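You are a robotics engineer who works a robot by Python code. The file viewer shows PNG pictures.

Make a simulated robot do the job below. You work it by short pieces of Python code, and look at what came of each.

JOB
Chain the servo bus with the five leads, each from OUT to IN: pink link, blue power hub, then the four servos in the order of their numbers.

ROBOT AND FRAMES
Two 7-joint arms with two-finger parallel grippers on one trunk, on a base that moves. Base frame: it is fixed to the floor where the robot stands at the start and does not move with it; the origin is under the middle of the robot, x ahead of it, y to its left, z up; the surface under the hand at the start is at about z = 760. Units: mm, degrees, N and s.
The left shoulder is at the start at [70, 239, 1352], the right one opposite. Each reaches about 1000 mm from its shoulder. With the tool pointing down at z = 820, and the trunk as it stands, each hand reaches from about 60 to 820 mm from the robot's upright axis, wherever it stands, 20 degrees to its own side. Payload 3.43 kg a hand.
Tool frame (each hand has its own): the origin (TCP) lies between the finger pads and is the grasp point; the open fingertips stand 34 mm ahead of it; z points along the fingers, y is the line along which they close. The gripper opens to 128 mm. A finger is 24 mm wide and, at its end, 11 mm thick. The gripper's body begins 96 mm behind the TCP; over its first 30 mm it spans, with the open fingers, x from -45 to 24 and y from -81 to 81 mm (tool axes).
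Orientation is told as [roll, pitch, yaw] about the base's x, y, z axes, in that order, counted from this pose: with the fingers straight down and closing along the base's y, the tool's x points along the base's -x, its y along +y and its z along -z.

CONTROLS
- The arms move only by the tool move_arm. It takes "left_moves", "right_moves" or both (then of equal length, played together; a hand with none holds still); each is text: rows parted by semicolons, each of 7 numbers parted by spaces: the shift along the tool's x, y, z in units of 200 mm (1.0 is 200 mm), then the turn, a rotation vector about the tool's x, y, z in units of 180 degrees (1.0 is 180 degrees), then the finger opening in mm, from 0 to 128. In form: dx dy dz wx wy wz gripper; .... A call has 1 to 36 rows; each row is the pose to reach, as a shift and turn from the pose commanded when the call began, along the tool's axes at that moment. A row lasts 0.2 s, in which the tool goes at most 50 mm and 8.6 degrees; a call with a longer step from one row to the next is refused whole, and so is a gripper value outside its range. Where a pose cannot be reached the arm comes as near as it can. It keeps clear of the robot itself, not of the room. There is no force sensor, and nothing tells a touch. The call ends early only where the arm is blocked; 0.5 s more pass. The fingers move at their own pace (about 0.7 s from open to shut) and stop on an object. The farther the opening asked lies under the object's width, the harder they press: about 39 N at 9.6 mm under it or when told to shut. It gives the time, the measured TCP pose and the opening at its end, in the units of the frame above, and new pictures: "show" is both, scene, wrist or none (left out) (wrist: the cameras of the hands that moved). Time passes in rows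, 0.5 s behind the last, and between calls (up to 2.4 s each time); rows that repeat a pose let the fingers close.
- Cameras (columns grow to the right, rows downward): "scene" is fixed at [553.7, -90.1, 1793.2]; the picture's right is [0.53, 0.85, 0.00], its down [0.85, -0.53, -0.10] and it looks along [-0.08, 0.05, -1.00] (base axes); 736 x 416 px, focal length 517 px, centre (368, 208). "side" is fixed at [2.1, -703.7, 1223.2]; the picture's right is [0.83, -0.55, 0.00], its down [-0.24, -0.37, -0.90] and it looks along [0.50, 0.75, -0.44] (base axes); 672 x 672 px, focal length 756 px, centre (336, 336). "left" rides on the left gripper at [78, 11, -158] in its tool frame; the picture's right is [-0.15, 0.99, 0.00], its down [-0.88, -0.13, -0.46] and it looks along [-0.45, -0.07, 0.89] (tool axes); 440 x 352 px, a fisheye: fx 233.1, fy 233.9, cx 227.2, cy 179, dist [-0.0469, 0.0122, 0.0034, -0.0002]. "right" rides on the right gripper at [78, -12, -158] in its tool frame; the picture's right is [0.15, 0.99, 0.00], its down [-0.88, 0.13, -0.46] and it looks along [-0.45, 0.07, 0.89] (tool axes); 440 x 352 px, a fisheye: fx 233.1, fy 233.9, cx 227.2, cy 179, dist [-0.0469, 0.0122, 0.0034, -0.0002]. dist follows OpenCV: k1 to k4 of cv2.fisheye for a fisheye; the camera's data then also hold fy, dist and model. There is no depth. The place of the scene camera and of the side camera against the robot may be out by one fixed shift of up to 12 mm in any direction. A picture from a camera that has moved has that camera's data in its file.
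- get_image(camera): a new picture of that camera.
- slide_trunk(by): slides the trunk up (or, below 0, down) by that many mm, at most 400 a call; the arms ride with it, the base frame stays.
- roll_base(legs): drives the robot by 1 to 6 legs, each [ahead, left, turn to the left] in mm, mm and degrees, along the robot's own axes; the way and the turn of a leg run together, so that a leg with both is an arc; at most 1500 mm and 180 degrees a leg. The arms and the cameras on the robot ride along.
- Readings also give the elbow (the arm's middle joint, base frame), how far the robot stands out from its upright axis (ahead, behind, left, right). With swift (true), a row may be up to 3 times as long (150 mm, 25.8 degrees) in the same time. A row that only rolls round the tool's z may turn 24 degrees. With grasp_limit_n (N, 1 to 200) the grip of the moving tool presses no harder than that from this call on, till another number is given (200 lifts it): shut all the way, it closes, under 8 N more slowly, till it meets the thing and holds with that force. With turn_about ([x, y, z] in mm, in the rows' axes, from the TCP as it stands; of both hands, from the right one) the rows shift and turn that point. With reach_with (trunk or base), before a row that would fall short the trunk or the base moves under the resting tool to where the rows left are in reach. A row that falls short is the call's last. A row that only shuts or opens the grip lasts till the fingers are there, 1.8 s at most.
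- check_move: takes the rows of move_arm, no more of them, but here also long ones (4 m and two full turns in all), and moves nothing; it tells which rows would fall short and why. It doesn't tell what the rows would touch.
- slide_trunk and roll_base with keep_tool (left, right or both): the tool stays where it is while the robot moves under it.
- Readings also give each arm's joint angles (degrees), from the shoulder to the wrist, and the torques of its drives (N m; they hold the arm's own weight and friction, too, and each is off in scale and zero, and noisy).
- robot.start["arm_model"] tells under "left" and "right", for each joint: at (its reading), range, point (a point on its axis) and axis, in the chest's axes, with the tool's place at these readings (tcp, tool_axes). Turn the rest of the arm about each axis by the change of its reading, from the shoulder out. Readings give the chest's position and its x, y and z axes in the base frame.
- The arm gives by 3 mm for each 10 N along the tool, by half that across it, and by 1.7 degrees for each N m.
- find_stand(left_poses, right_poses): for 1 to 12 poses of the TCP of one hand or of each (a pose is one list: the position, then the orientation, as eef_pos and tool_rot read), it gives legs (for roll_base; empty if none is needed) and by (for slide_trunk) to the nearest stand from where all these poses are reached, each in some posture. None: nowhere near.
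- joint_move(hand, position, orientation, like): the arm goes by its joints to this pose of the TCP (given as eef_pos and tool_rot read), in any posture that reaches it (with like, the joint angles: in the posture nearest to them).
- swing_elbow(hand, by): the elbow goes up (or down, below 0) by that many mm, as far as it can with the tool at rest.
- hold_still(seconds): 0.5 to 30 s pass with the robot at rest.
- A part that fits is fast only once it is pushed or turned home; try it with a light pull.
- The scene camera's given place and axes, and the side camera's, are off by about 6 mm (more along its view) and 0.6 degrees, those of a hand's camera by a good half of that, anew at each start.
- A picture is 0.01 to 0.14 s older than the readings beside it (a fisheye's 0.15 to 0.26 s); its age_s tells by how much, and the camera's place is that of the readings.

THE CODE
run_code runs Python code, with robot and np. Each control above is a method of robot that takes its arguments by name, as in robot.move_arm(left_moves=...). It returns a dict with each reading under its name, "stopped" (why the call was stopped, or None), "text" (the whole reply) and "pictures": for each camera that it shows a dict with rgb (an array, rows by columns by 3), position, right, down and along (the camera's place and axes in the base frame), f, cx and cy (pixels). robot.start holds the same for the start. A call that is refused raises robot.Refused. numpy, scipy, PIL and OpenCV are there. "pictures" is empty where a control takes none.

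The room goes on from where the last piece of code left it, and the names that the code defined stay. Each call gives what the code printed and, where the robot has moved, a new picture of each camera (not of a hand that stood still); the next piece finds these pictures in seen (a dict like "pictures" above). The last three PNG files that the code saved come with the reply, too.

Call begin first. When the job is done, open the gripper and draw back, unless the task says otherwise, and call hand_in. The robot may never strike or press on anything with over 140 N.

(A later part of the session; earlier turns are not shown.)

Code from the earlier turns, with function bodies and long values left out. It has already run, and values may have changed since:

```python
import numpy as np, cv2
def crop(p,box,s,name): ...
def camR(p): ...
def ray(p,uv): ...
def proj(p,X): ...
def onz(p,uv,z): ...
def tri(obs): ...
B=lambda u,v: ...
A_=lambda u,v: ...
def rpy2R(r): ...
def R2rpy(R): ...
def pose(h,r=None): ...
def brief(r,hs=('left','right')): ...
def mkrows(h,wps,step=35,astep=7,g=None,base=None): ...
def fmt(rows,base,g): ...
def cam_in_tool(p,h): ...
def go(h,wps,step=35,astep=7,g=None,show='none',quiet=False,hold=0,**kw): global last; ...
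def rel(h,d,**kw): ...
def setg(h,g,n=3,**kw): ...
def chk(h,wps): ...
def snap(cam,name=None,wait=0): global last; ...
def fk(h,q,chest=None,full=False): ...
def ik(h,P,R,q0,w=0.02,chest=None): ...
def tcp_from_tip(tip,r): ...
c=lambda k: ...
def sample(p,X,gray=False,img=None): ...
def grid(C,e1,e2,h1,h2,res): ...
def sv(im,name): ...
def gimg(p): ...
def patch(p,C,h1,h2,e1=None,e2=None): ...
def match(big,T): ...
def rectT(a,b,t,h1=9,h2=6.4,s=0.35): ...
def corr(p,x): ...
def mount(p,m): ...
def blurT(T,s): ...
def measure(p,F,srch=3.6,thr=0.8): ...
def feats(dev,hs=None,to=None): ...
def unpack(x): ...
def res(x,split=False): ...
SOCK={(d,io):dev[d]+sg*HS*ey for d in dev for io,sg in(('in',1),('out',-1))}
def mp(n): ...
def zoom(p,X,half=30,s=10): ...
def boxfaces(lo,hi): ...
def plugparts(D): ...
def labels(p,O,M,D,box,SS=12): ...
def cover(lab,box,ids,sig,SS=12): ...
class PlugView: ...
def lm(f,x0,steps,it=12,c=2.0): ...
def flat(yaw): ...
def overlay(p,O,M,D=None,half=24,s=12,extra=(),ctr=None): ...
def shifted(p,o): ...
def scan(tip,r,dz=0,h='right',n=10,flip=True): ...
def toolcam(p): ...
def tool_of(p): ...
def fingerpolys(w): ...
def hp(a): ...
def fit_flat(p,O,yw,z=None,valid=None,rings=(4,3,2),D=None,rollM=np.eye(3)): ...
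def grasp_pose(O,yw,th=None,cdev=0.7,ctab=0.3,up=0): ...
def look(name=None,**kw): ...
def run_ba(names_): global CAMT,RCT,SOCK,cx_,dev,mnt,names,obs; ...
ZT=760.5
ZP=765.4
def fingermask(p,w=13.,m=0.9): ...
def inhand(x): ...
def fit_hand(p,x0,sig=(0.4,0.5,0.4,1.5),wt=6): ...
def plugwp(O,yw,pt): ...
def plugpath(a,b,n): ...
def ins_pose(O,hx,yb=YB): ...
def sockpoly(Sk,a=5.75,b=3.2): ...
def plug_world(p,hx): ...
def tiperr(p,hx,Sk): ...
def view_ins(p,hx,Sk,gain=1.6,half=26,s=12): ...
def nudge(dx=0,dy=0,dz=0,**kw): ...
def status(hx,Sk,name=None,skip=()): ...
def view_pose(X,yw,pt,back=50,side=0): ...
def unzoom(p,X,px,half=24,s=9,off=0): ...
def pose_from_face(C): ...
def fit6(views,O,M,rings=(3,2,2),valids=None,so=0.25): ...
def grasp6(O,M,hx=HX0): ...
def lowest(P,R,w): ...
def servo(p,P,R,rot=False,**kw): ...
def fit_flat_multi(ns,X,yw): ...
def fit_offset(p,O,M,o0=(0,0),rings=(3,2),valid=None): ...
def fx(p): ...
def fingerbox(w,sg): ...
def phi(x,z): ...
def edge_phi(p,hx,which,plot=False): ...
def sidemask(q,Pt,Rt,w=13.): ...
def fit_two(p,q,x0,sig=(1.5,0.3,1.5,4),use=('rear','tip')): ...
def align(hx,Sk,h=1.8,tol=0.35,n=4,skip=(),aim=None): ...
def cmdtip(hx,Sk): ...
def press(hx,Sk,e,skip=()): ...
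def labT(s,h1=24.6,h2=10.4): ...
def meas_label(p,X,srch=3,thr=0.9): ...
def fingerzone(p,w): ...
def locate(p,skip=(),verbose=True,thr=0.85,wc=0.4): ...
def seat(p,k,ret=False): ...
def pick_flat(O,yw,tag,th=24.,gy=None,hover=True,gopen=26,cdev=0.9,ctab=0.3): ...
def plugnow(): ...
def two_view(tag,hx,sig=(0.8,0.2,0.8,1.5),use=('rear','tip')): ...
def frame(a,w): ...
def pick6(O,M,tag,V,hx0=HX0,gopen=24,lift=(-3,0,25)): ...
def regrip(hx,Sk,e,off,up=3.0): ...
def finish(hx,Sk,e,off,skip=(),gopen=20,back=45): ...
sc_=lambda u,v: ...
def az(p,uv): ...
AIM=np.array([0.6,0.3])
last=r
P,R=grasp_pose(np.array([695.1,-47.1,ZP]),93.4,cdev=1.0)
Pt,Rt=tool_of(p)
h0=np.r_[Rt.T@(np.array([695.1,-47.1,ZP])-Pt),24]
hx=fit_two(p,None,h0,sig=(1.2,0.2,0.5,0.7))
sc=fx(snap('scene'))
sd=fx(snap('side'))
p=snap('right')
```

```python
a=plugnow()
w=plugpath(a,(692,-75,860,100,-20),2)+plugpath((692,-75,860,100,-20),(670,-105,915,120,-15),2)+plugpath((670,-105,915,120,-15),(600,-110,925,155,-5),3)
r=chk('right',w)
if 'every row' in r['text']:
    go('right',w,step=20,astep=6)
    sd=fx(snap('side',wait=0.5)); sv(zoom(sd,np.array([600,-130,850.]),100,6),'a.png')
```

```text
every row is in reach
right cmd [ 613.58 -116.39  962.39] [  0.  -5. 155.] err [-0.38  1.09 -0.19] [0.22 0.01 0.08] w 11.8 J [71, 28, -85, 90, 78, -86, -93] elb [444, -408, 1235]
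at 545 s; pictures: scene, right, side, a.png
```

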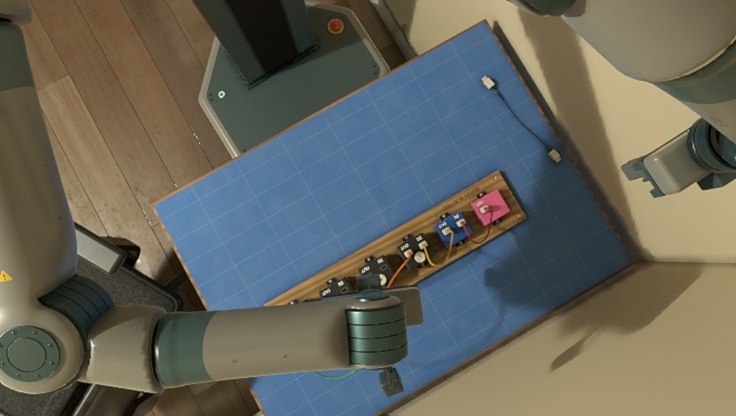

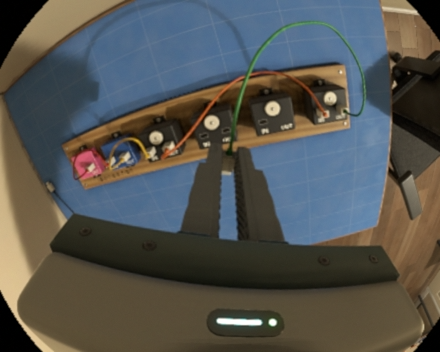

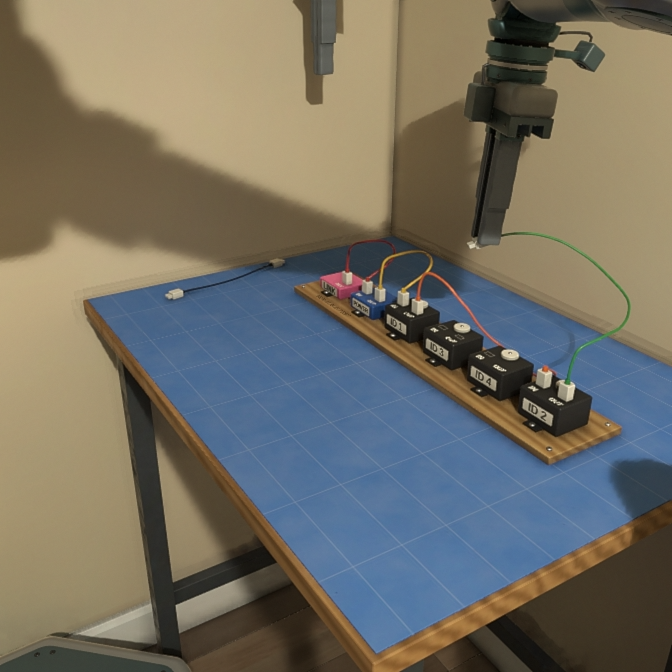

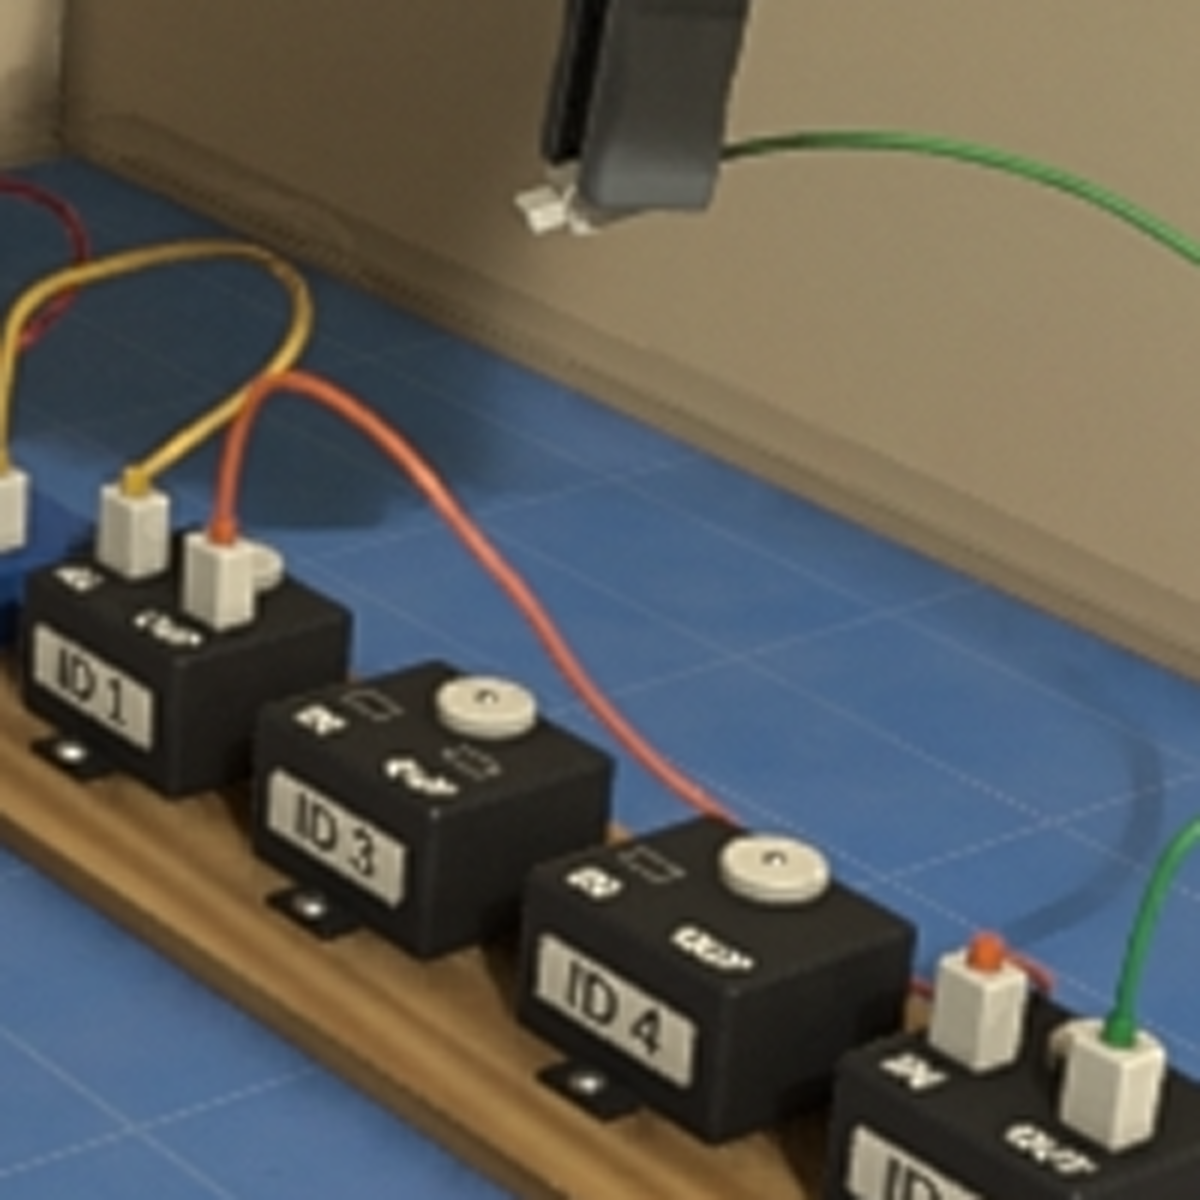

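```python
a=plugnow()
w=plugpath(a,(540,-110,895,178,5),3)+plugpath((540,-110,895,178,5),(500,-105,825,178,10),3)
r=chk('right',w)
if 'every row' in r['text']:
    go('right',w,step=20,astep=6)
    h=two_view('g2v',hx,sig=(0.6,0.2,0.6,1.0)); print(h,hx)
```

```text
every row is in reach
right cmd [ 504.81 -105.22  865.  ] [  0.  10. 178.] err [ 0.09 -0.08 -0.9 ] [-0.  -0.1 -0.1] w 11.8 J [61, 30, -97, 112, 48, -80, -90] elb [408, -429, 1173]
 locate n=13 rms 0.05 [-0.61  0.79 -0.91 -0.05  0.03 -0.01] tool-cmd [-0.81  0.55 -1.35] [-0.03 -0.03 -0.03]
fit_two [-11.78  -0.11  38.3   23.18  -0.03  -0.02] edges {'rear': array([-19.8 , -19.77,  53.7 ]), 'tip': array([-25.78, -25.73,  79.77])} [ 0.22 -0.14 -0.16 -0.29 -0.43 -0.94 -0.13 -0.1 ]
[-11.78  -0.11  38.3   23.18] [-11.69  -0.05  38.56  24.13]
at 549 s; pictures: scene, right, side, a.png
```

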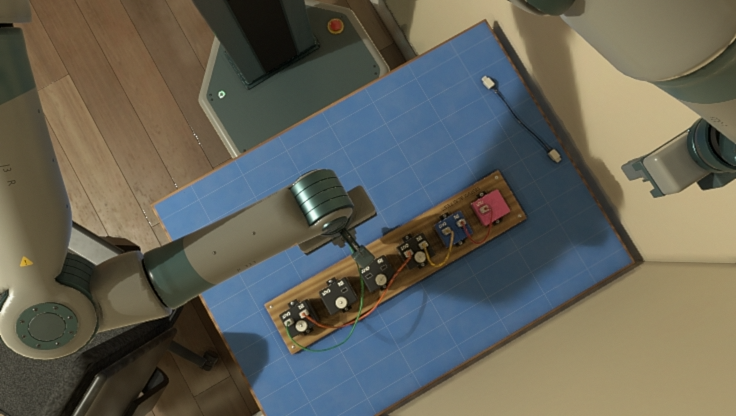

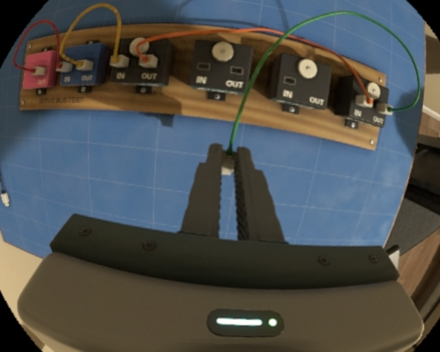

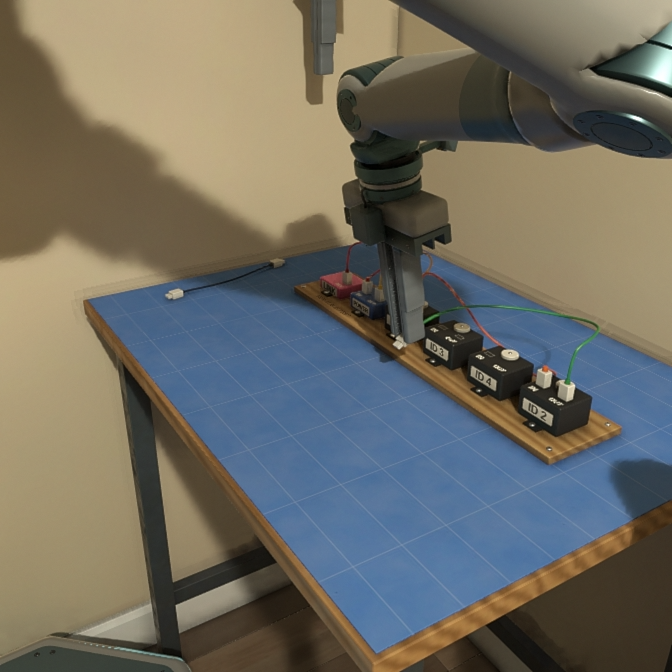

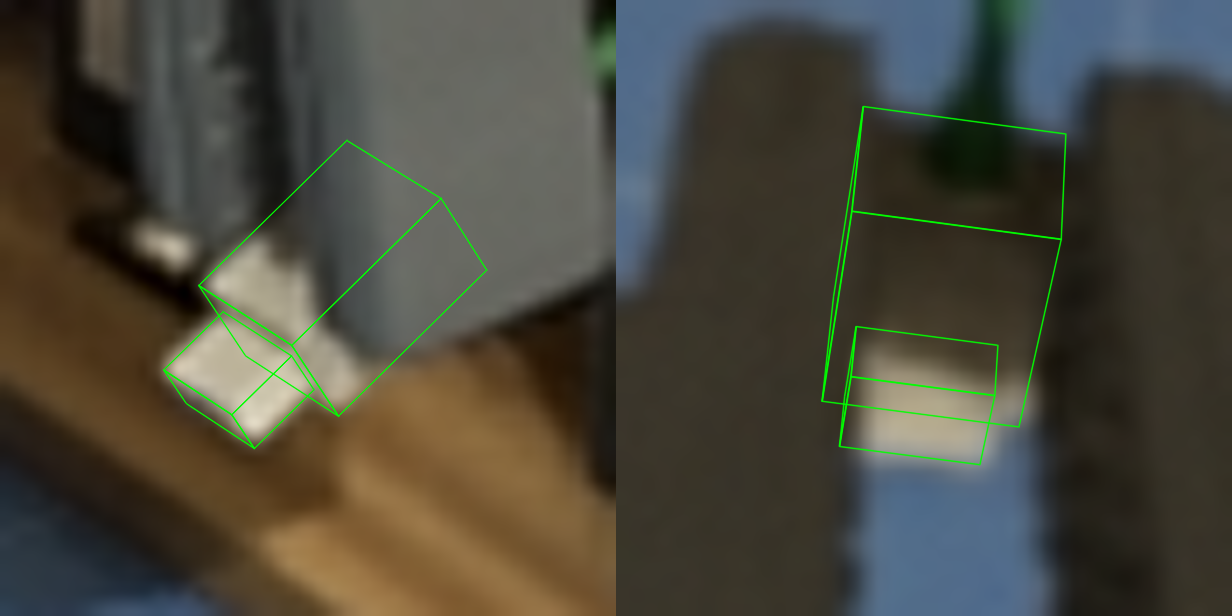

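```python
hx=np.r_[h[:3],23.5]; hx[1]=-0.08
Sk=SOCK[('3','in')]; print(AIM)
a=plugnow()
w=plugpath(a,(560,-75,842,177.9,90-hx[3]),4)+[ins_pose(Sk+[0,0,21],hx)]
r=chk('right',w)
if 'every row' in r['text']:
    go('right',w,step=20,astep=6)
    p,e=align(hx,Sk)
    sv(view_ins(p,hx,Sk),'a.png')
```

```text
[0.6 0.3]
every row is in reach
right cmd [562.48 -72.26 853.86] [  0.   66.5 177.9] err [-1.38  0.36  1.44] [-0.13 -0.3   0.12] w 12.0 J [50, 22, -113, 104, -23, -93, -66] elb [377, -369, 1089]
tip [-0.88  0.65 14.19] cmdtip [ 0.  0. 14.] n 9 drot [-0.07 -0.23  0.03] tq [18.94, -0.67, 7.55, 4.26, -1.1, -0.59, 0.14] w 12.0
tip [1.02 0.38 1.36] cmdtip [ 1.48 -0.35  1.61] n 9 drot [-0.01 -0.29  0.08] tq [19.36, -0.68, 7.09, 3.69, -1.05, -0.49, 0.1] w 12.0
tip [1.11 0.4  1.4 ] cmdtip [ 1.15 -0.41  2.06] n 9 drot [-0.03 -0.29  0.08] tq [18.68, 0.17, 7.12, 3.96, -1.0, -0.55, 0.15] w 12.0
tip [-0.25  0.17  1.27] cmdtip [ 0.74 -0.49  2.46] n 9 drot [-0.04 -0.28  0.05] tq [18.56, -0.59, 7.45, 3.77, -1.06, -0.58, 0.12] w 12.0
at 556 s; pictures: scene, right, side, a.png
```

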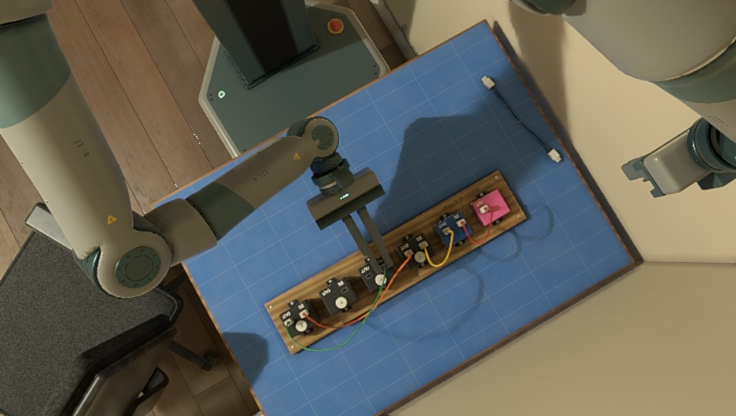

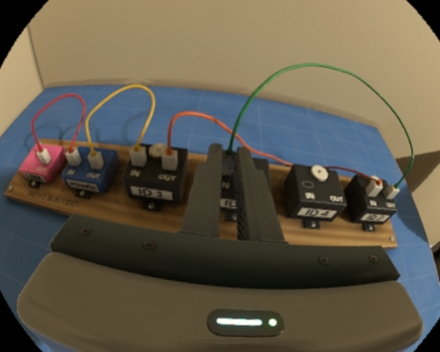

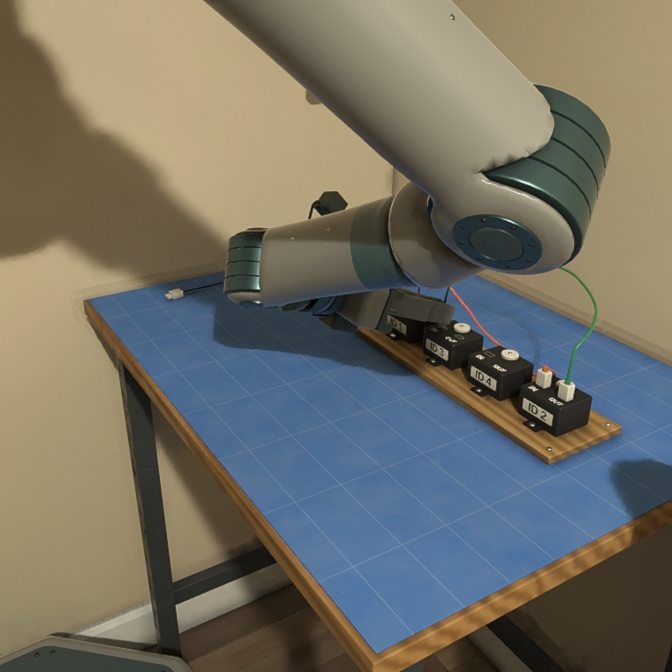

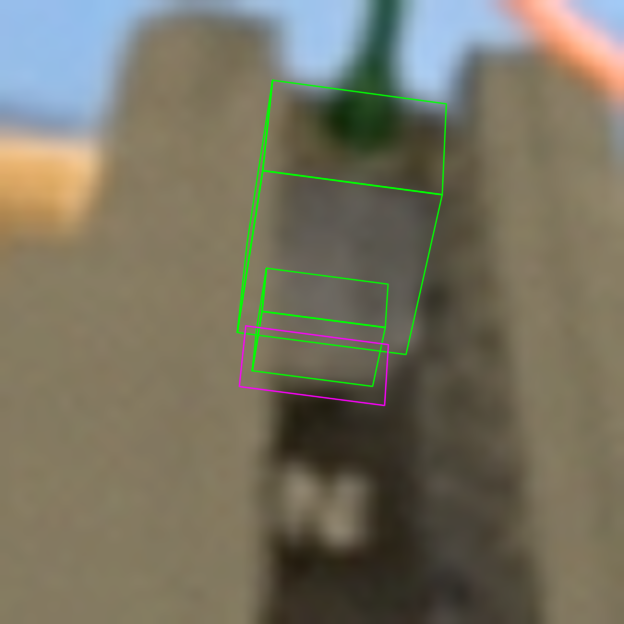

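```python
nudge(dx=0.35,dy=0.1); p,e=status(hx,Sk)
ok,p,e,off=press(hx,Sk,e); print(ok,e,off)
sv(view_ins(p,hx,Sk),'a.png')
```

```text
tip [ 0.71 -0.04  1.31] cmdtip [ 1.09 -0.39  2.46] n 9 drot [-0.07 -0.27  0.02] tq [18.93, -0.01, 7.56, 3.94, -1.09, -0.51, 0.14] w 12.0
tip [0.96 0.18 0.38] cmdtip [ 1.09 -0.39  0.86] n 9 drot [-0.11 -0.34 -0.01] tq [18.2, -0.8, 6.94, 4.3, -0.85, -0.45, 0.18] w 12.0
tip [ 1.01  0.49 -1.09] cmdtip [ 1.09 -0.39 -0.74] n 9 drot [-0.05 -0.38  0.03] tq [17.19, -0.33, 6.48, 3.56, -0.53, -0.29, 0.15] w 12.0
tip [ 0.89  0.42 -1.65] cmdtip [ 1.09 -0.39 -2.34] n 8 drot [-0.09 -0.62  0.01] tq [16.19, 0.01, 5.72, 3.39, 0.1, -0.22, 0.12] w 12.0
tip [ 0.95  0.26 -2.69] cmdtip [ 1.09 -0.39 -3.94] n 8 drot [-0.05 -0.69  0.03] tq [15.41, 0.41, 5.3, 3.06, 0.43, -0.06, 0.15] w 12.0
tip [ 0.92  0.29 -3.21] cmdtip [ 1.09 -0.39 -5.54] n 8 drot [-0.15 -0.66 -0.09] tq [15.58, -0.09, 5.18, 2.93, 0.38, 0.28, 0.11] w 12.0
tip [ 0.92  0.31 -3.93] cmdtip [ 1.09 -0.39 -7.14] n 8 drot [-0.07 -0.84  0.01] tq [14.02, 1.19, 4.22, 2.67, 0.95, 0.31, 0.07] w 12.0
tip [ 0.88  0.56 -6.51] cmdtip [ 1.09 -0.39 -8.74] n 8 drot [-0.18 -0.74 -0.06] tq [15.42, -0.57, 5.47, 2.95, 0.39, 0.23, 0.13] w 12.0
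tip [ 0.85  0.53 -7.31] cmdtip [  1.09  -0.39 -10.34] n 8 drot [-0.11 -0.89  0.02] tq [14.41, 0.17, 4.8, 2.67, 0.83, 0.23, 0.1] w 12.0
tip [ 0.81  0.54 -7.32] cmdtip [  1.09  -0.39 -11.94] n 8 drot [-0.1  -1.    0.01] tq [13.7, 0.36, 4.15, 2.7, 1.05, 0.42, 0.17] w 12.0
tip [ 0.84  0.52 -7.56] cmdtip [  1.09  -0.39 -13.54] n 8 drot [-0.   -1.28 -0.03] tq [11.94, 0.68, 3.65, 2.19, 2.01, 1.11, 0.16] w 12.0
depth -7.555947892877725 load 7.132033124902364
True [ 0.84  0.52 -7.56] 1.1429811361393831
at 566 s; pictures: scene, right, side, a.png
```

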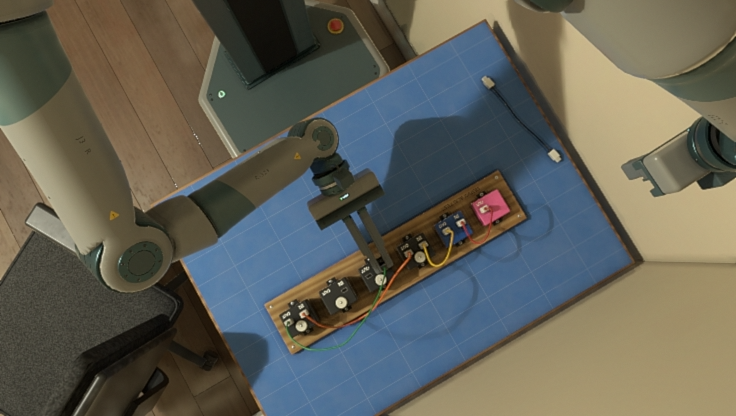

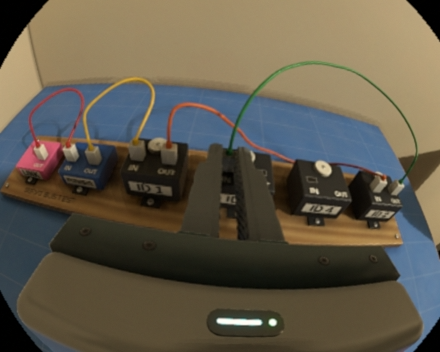

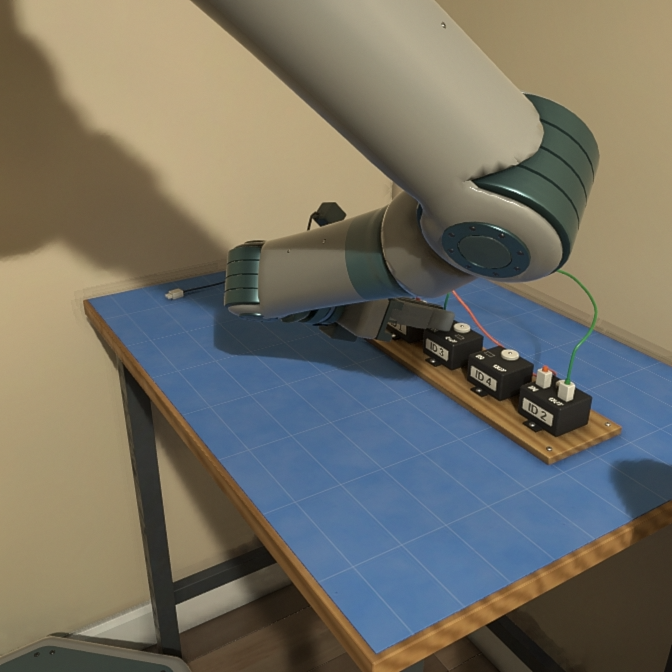

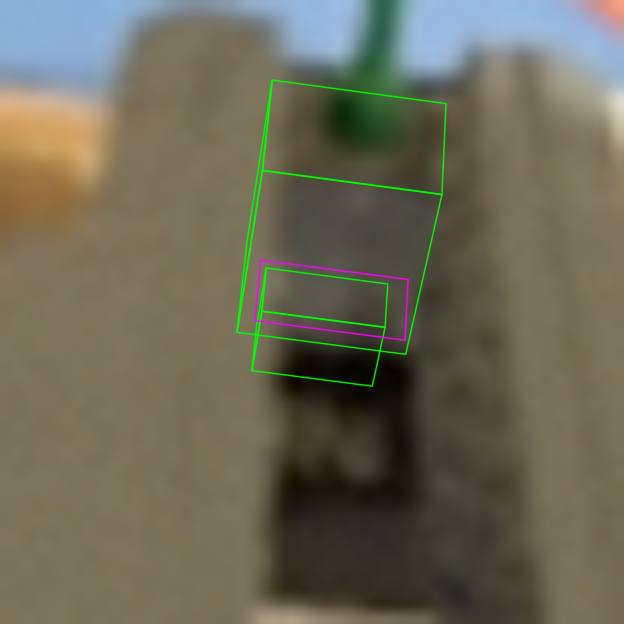

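```python
p=finish(hx,Sk,e,off)
for k in [('3','in'),('1','out'),('1','in')]: print(k,seat(p,k))
sv(np.clip(zoom(p,Sk+[0,0,10],50,10)*1.4,0,255),'a.png')
```

```text
tip [ 0.8   0.47 -7.19] cmdtip [ 1.09 -0.39 -4.71] n 9 drot [0.13 0.23 0.16] tq [20.58, 0.15, 8.09, 4.47, -1.85, -1.47, 0.1] w 12.0
pull moved it by 0.37
tip [ 0.88  0.42 -7.61] cmdtip [  1.09  -0.39 -13.91] n 8 drot [ 0.08 -1.38 -0.06] tq [10.95, 1.23, 2.98, 1.79, 2.27, 1.21, 0.15] w 12.0
right cmd [522.31 -71.17 854.59] [  0.   66.5 177.9] err [-1.01 -1.33  0.21] [ 0.19 -0.21  0.26] w 19.8 J [48, 22, -115, 109, -25, -98, -66] elb [367, -370, 1080]
 locate n=7 rms 0.07 [-0.29  0.58 -0.78  0.02  0.06 -0.01] tool-cmd [-0.94 -0.39 -1.04] [ 0.13 -0.12  0.05]
('3', 'in') [ 0.18 -0.08]
('1', 'out') [0.31 0.14]
('1', 'in') [ 0.15 -0.65]
at 574 s; pictures: scene, right, side, a.png
```

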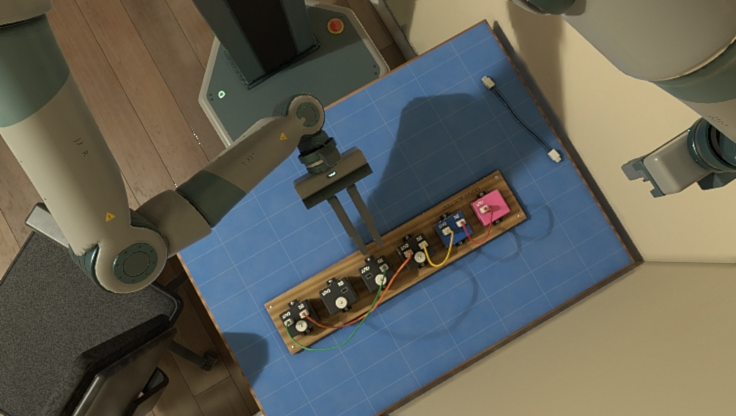

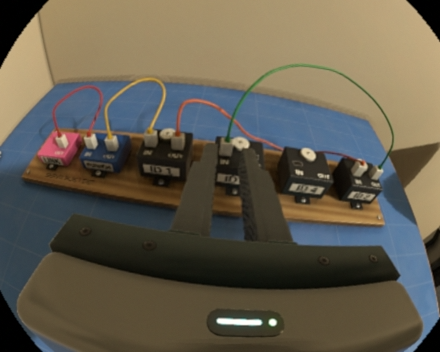

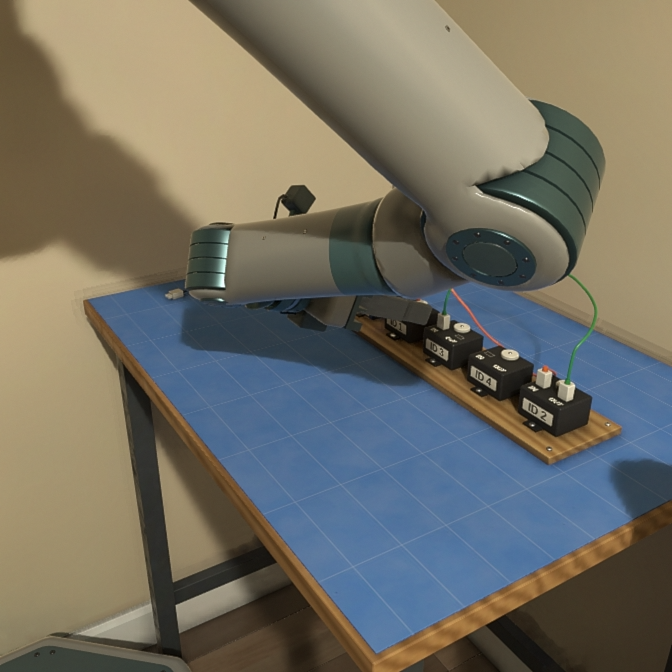

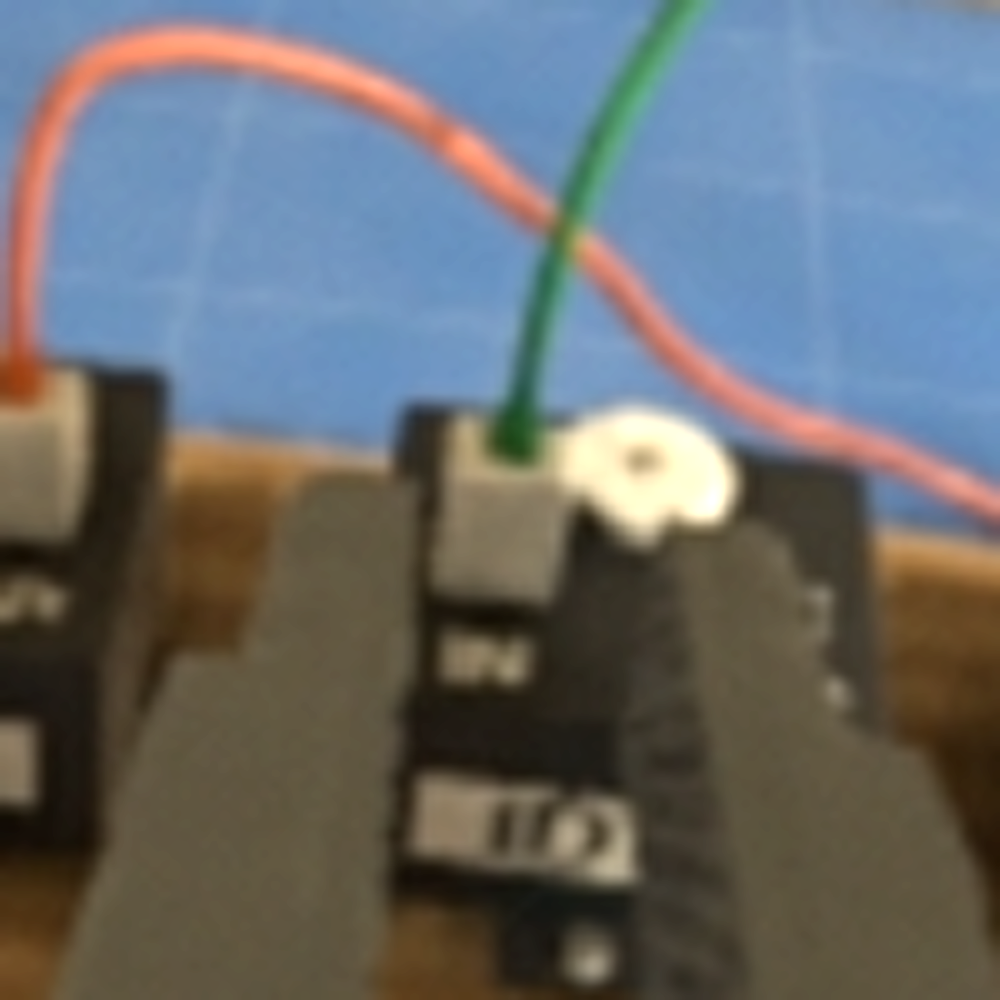

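```python
for yw in (100,135,160,190):
    print(yw,scan(np.array([392,308,766.]),(0,-24,yw)), '|', scan(np.array([392,308,770.]),(0,0,yw)))
w=[((470,-60,885),(0,60,178)),((430,0,920),(0,30,178)),((420,120,920),(0,5,170)),((410,220,880),(0,-10,150))]
r=chk('right',w)
if 'every row' in r['text']:
    go('right',w,step=30,astep=7)
    p=look('k0')
    sv(cv2.resize(p['rgb'],None,fx=3,fy=3,interpolation=cv2.INTER_CUBIC),'a.png')
```

```text
100 m 13 [46, -10, -90, 75, 52, -63, -15] elb [367, -132, 1060] | none
135 m  6 [50, -17, -91, 58, 74, -67, -63] elb [379, -85, 1096] | none
160 none | none
190 none | none
every row is in reach
right cmd [410. 220. 880.] [  0. -10. 150.] err [-1.4 -1.7 -0.9] [-0.22  0.01 -0.17] w 19.8 J [48, -10, -80, 82, 54, -94, -65] elb [382, -134, 1087]
 locate n=0 rms 0.00 [0. 0. 0. 0. 0. 0.] tool-cmd [-1.02 -0.82 -0.6 ] [-0.12 -0.02 -0.1 ]
at 579 s; pictures: scene, right, side, a.png
```

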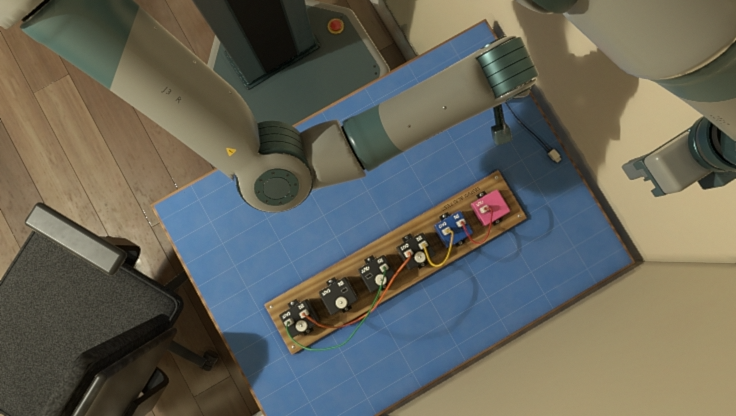

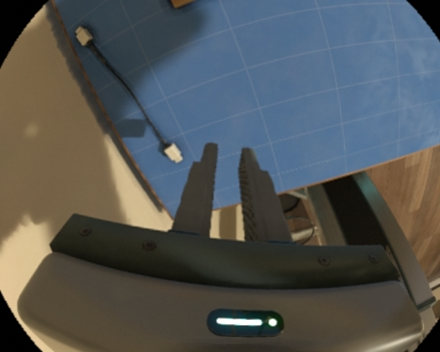

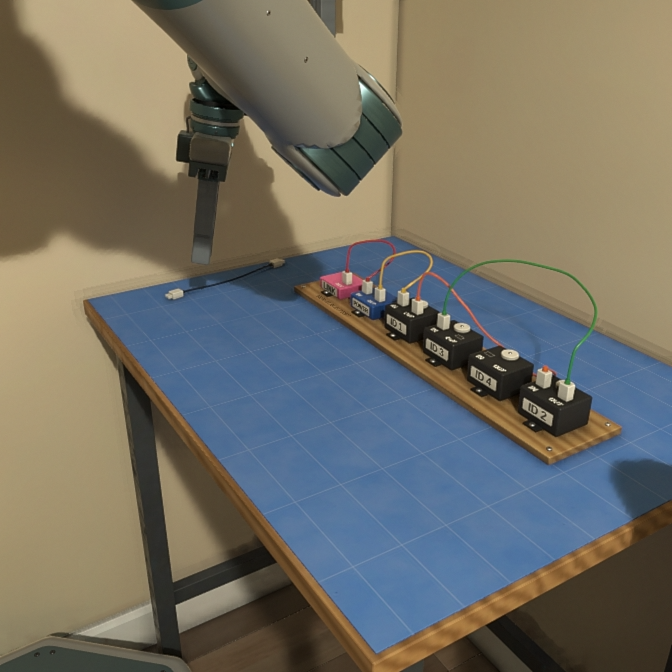

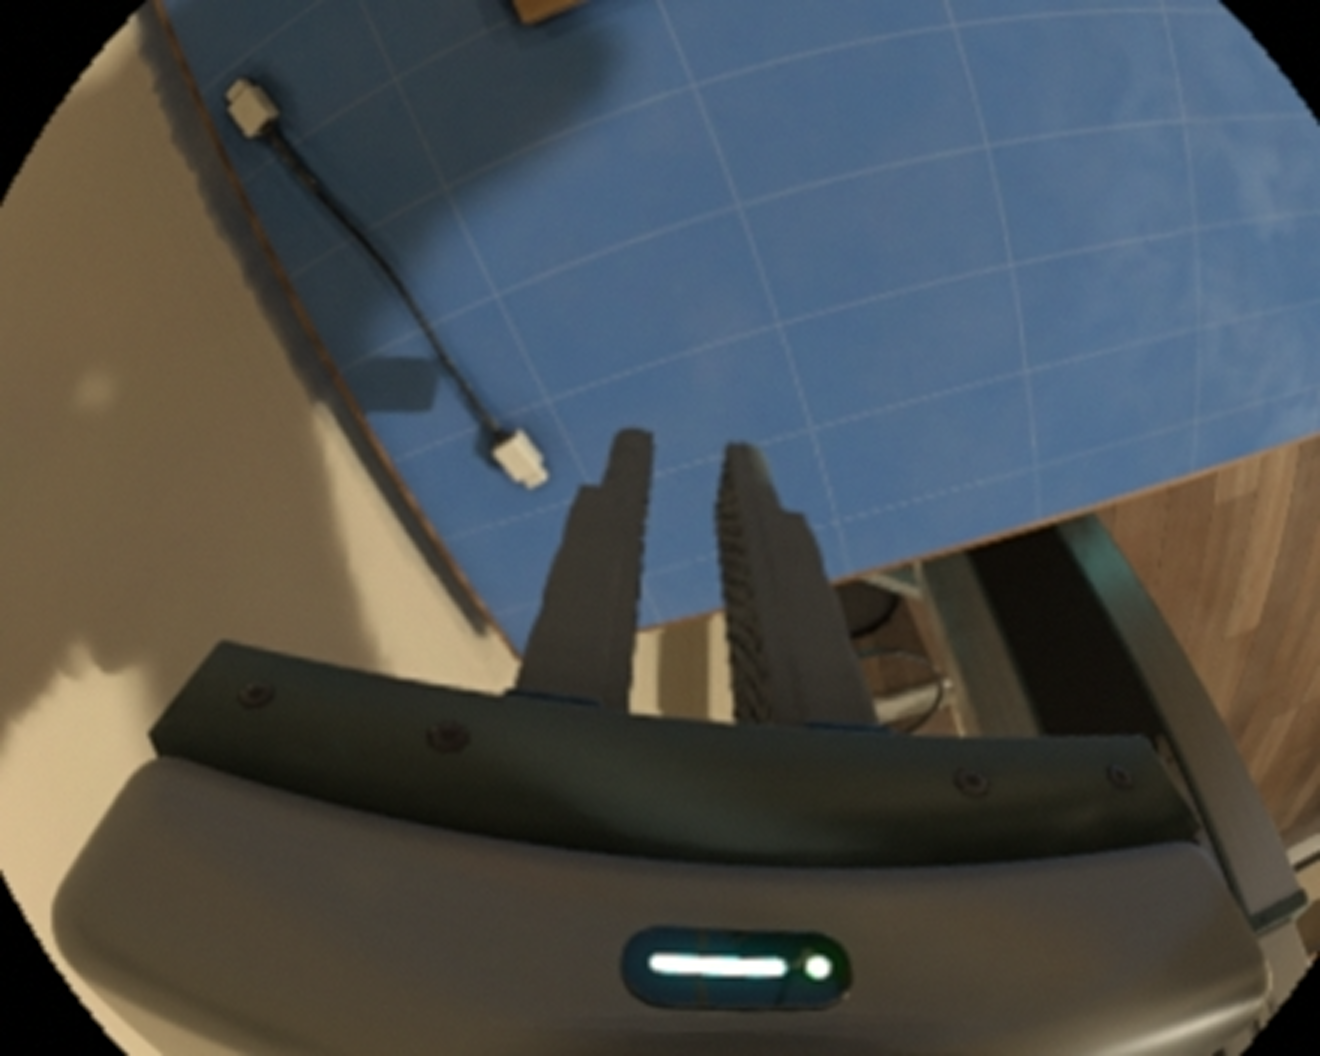

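```python
X=onz(p,np.array([524/3,466/3]),ZP); print(X)
O,yw,e=fit_flat(p,X,190); print(O,yw,e)
sv(np.hstack([overlay(p,O,flat(yw),half=24),zoom(p,np.array([589,338,765.]),24,12)]),'a.png')
print('table edge',onz(p,np.array([[520/3,660/3],[400/3,470/3],[300/3,310/3]]),ZT))
for pt in(-15,-24,-35):
    print(pt,scan(np.array([395,335,766.]),(0,pt,100)),'|',scan(np.array([395,335,766.]),(0,pt,100),dz=-50))
for y in(260,230,200,170):
    for yy in(190,210):
        print(y,yy,scan(np.array([400,y,766.]),(0,-24,yy)),'|',scan(np.array([400,y,766.]),(0,-24,yy),dz=-60))
```

```text
[387.05 305.61 765.4 ]
[385.25 304.42 765.4 ] 188.8364784229372 0.8242976385287262
table edge [[275.51 374.47 760.5 ]
 [406.82 365.98 760.5 ]
 [497.31 366.42 760.5 ]]
-15 none | m  4 [50, -19, -89, 70, 53, -75, -12] elb [372, -70, 1048]
-24 m  9 [45, -14, -90, 69, 52, -62, -18] elb [359, -103, 1064] | m 10 [49, -13, -88, 76, 53, -67, -13] elb [378, -109, 1031]
-35 m 15 [43, -8, -89, 72, 56, -51, -23] elb [357, -144, 1046] | m 16 [46, -7, -87, 79, 56, -56, -17] elb [376, -152, 1012]
260 190 none | none
260 210 none | none
230 190 none | none
230 210 none | none
200 190 m  6 [53, -17, -90, 51, 76, -88, -120] elb [387, -82, 1108] | m  8 [57, -15, -89, 61, 80, -92, -113] elb [412, -100, 1072]
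200 210 none | none
170 190 m 11 [51, -12, -88, 59, 74, -90, -118] elb [392, -118, 1095] | m 13 [58, -10, -91, 68, 81, -91, -111] elb [423, -133, 1071]
170 210 m  6 [52, -17, -92, 53, 72, -94, -136] elb [386, -81, 1106] | m  8 [57, -15, -90, 63, 76, -99, -130] elb [409, -97, 1069]
at 579 s; pictures: a.png
```

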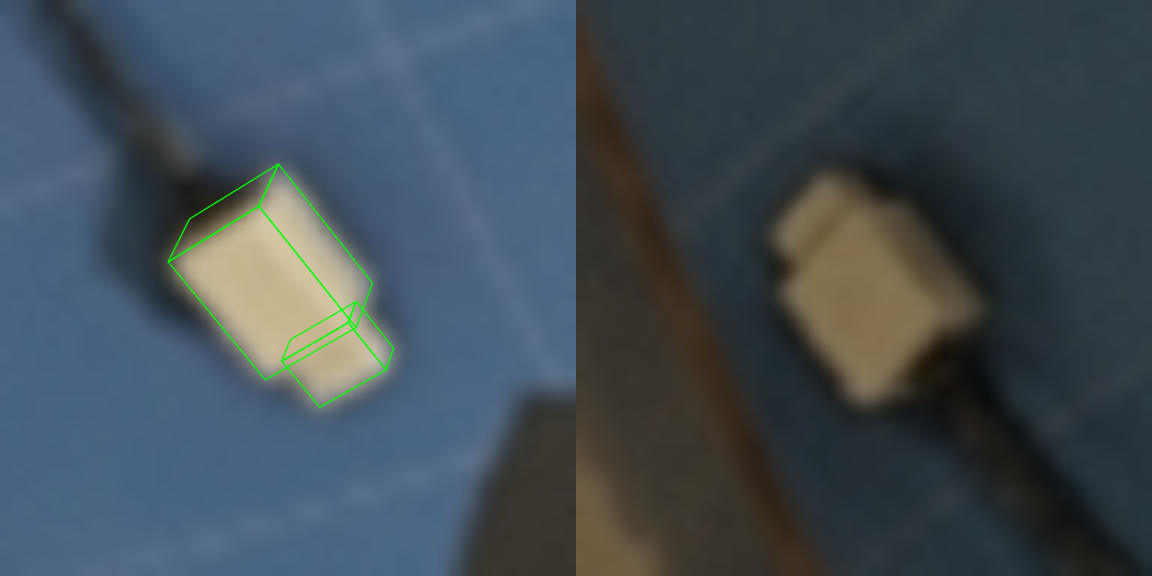

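```python
sd=fx(snap('side')); sc=fx(snap('scene'))
pts=np.array([[490,425],[460,385],[430,335],[400,285],[370,245],[330,205],[300,168],[275,135]])/3
print(onz(p,pts,ZT+2.5))
X2=onz(p,np.array([243/3,95/3]),ZP); O2,yw2,e=fit_flat(p,X2,20); print(O2,yw2,e)
sv(np.hstack([zoom(sd,np.array([490,320,765.]),70,6),zoom(p,np.array([490,320,765.]),70,6)]),'a.png')
for x in(460,490):
  for pt in(-24,-35,-45):
    print(x,pt,scan(np.array([x,345,766.]),(0,pt,100)),'|',scan(np.array([x,345,766.]),(0,pt,100),dz=-50))
for y in(300,280,250):
    for yy in(0,25):
        print(y,yy,scan(np.array([589,y,766.]),(0,-24,yy)),'|',scan(np.array([589,y,766.]),(0,-24,yy),dz=-60))
```

```text
[[410.1  310.95 763.  ]
 [432.31 313.72 763.  ]
 [457.96 314.27 763.  ]
 [483.19 315.08 763.  ]
 [504.72 318.33 763.  ]
 [529.19 325.88 763.  ]
 [550.93 330.27 763.  ]
 [570.58 333.69 763.  ]]
[595.15 337.91 765.4 ] 9.438431636572828 0.574555213460936
460 -24 m  5 [49, -18, -88, 54, 61, -58, -29] elb [371, -73, 1093] | m  6 [54, -17, -88, 62, 62, -62, -23] elb [394, -86, 1064]
460 -35 m 10 [50, -13, -92, 58, 72, -45, -34] elb [384, -114, 1086] | m 12 [54, -11, -92, 67, 70, -49, -26] elb [406, -128, 1058]
460 -45 m 14 [48, -9, -91, 58, 82, -37, -46] elb [379, -141, 1069] | m 16 [50, -7, -89, 68, 76, -41, -36] elb [395, -158, 1032]
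490 -24 none | m  5 [57, -18, -91, 55, 70, -59, -28] elb [404, -76, 1086]
490 -35 m  8 [50, -15, -88, 51, 75, -47, -42] elb [381, -100, 1090] | m 11 [54, -12, -88, 60, 73, -50, -33] elb [404, -118, 1060]
490 -45 m 12 [46, -11, -84, 51, 84, -41, -55] elb [372, -124, 1068] | m 15 [52, -8, -88, 61, 83, -41, -44] elb [400, -146, 1043]
300 0 none | none
300 25 none | none
280 0 none | none
280 25 m  5 [52, -18, -92, 52, 34, -63, 58] elb [382, -73, 1107] | m  7 [55, -16, -88, 62, 35, -71, 59] elb [402, -89, 1063]
250 0 none | m  5 [56, -18, -90, 60, 33, -80, 84] elb [398, -74, 1069]
250 25 m 10 [51, -13, -90, 60, 32, -65, 58] elb [390, -109, 1096] | m 12 [55, -11, -87, 69, 34, -73, 59] elb [408, -122, 1054]
at 579 s; pictures: a.png
```

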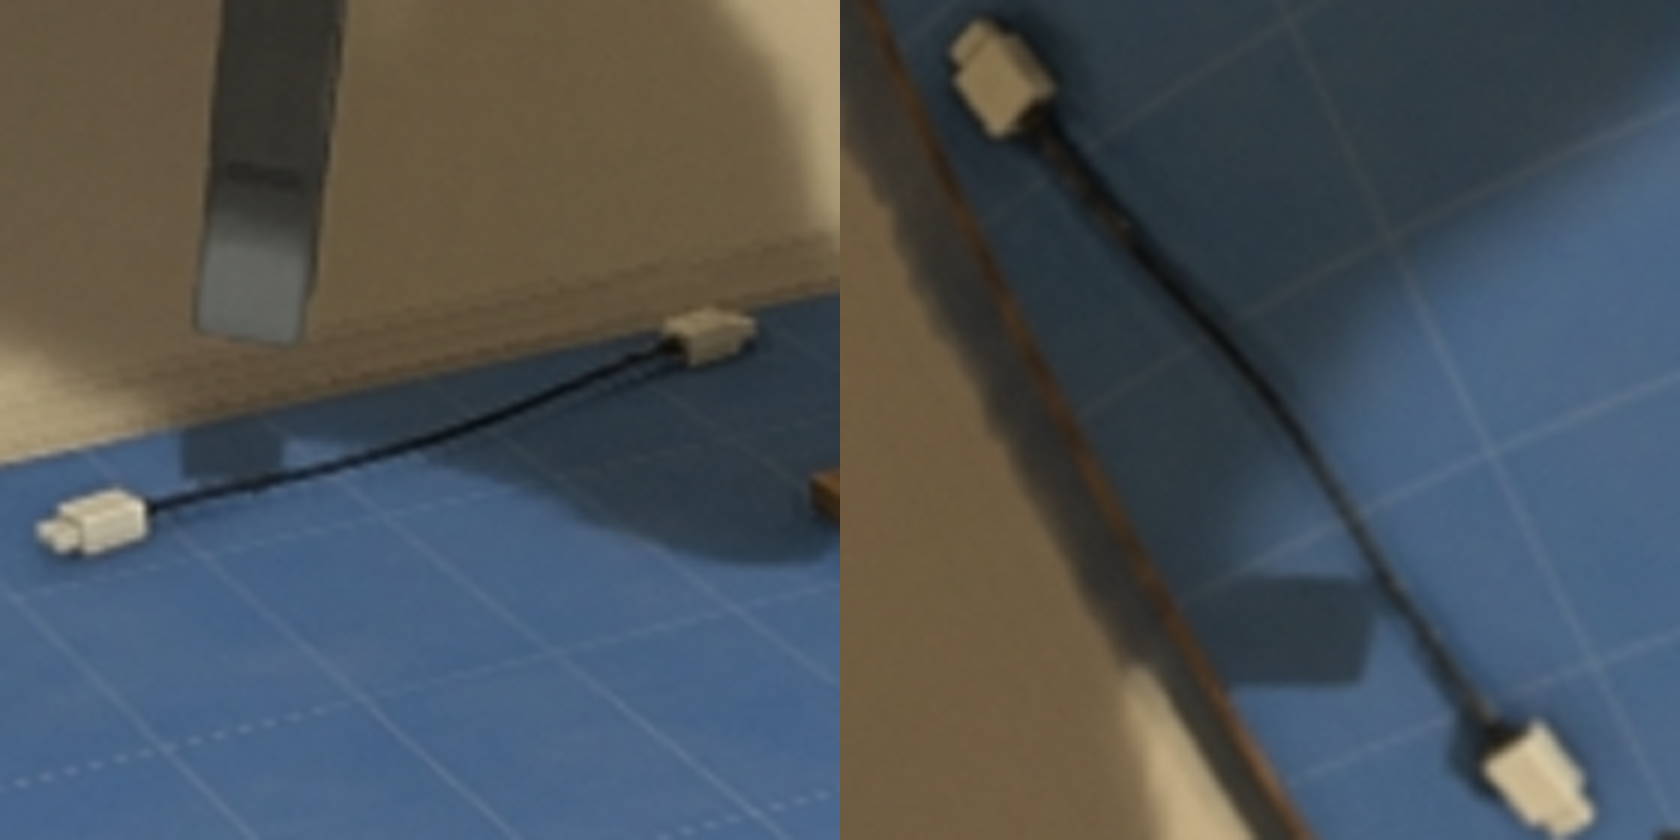

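```python
def edge_pose(x,y,yw,th,up):
    R=rpy2R((0,-th,yw)); E=np.array([x,y,ZT+up]); return E-R@np.array([12,0,34.]),R
w=[edge_pose(460,270,110,25,70),edge_pose(487,329,98.5,32,25),edge_pose(487,329,98.5,32,7)]
r=chk('right',w+[edge_pose(487,329,98.5,32,0),edge_pose(485,285,106,28,0),edge_pose(482,240,114,24,0)])
if 'every row' in r['text']:
    go('right',w,step=20,astep=6,g=66)
    p=look('k1'); sd=fx(snap('side'))
    sv(np.hstack([zoom(sd,np.array([490,320,775.]),70,6),zoom(p,np.array([490,320,765.]),70,6)]),'a.png')
```

```text
every row is in reach
right cmd [488.16 321.25 802.69] [ -0.  -32.   98.5] err [ 0.44 -0.85 -0.49] [-0.1  -0.01 -0.1 ] w 65.7 J [41, -15, -72, 56, 54, -59, -40] elb [344, -99, 1062]
 locate n=0 rms 0.00 [0. 0. 0. 0. 0. 0.] tool-cmd [-0.24 -0.23  0.12] [-0.06  0.   -0.06]
at 583 s; pictures: scene, right, side, a.png
```

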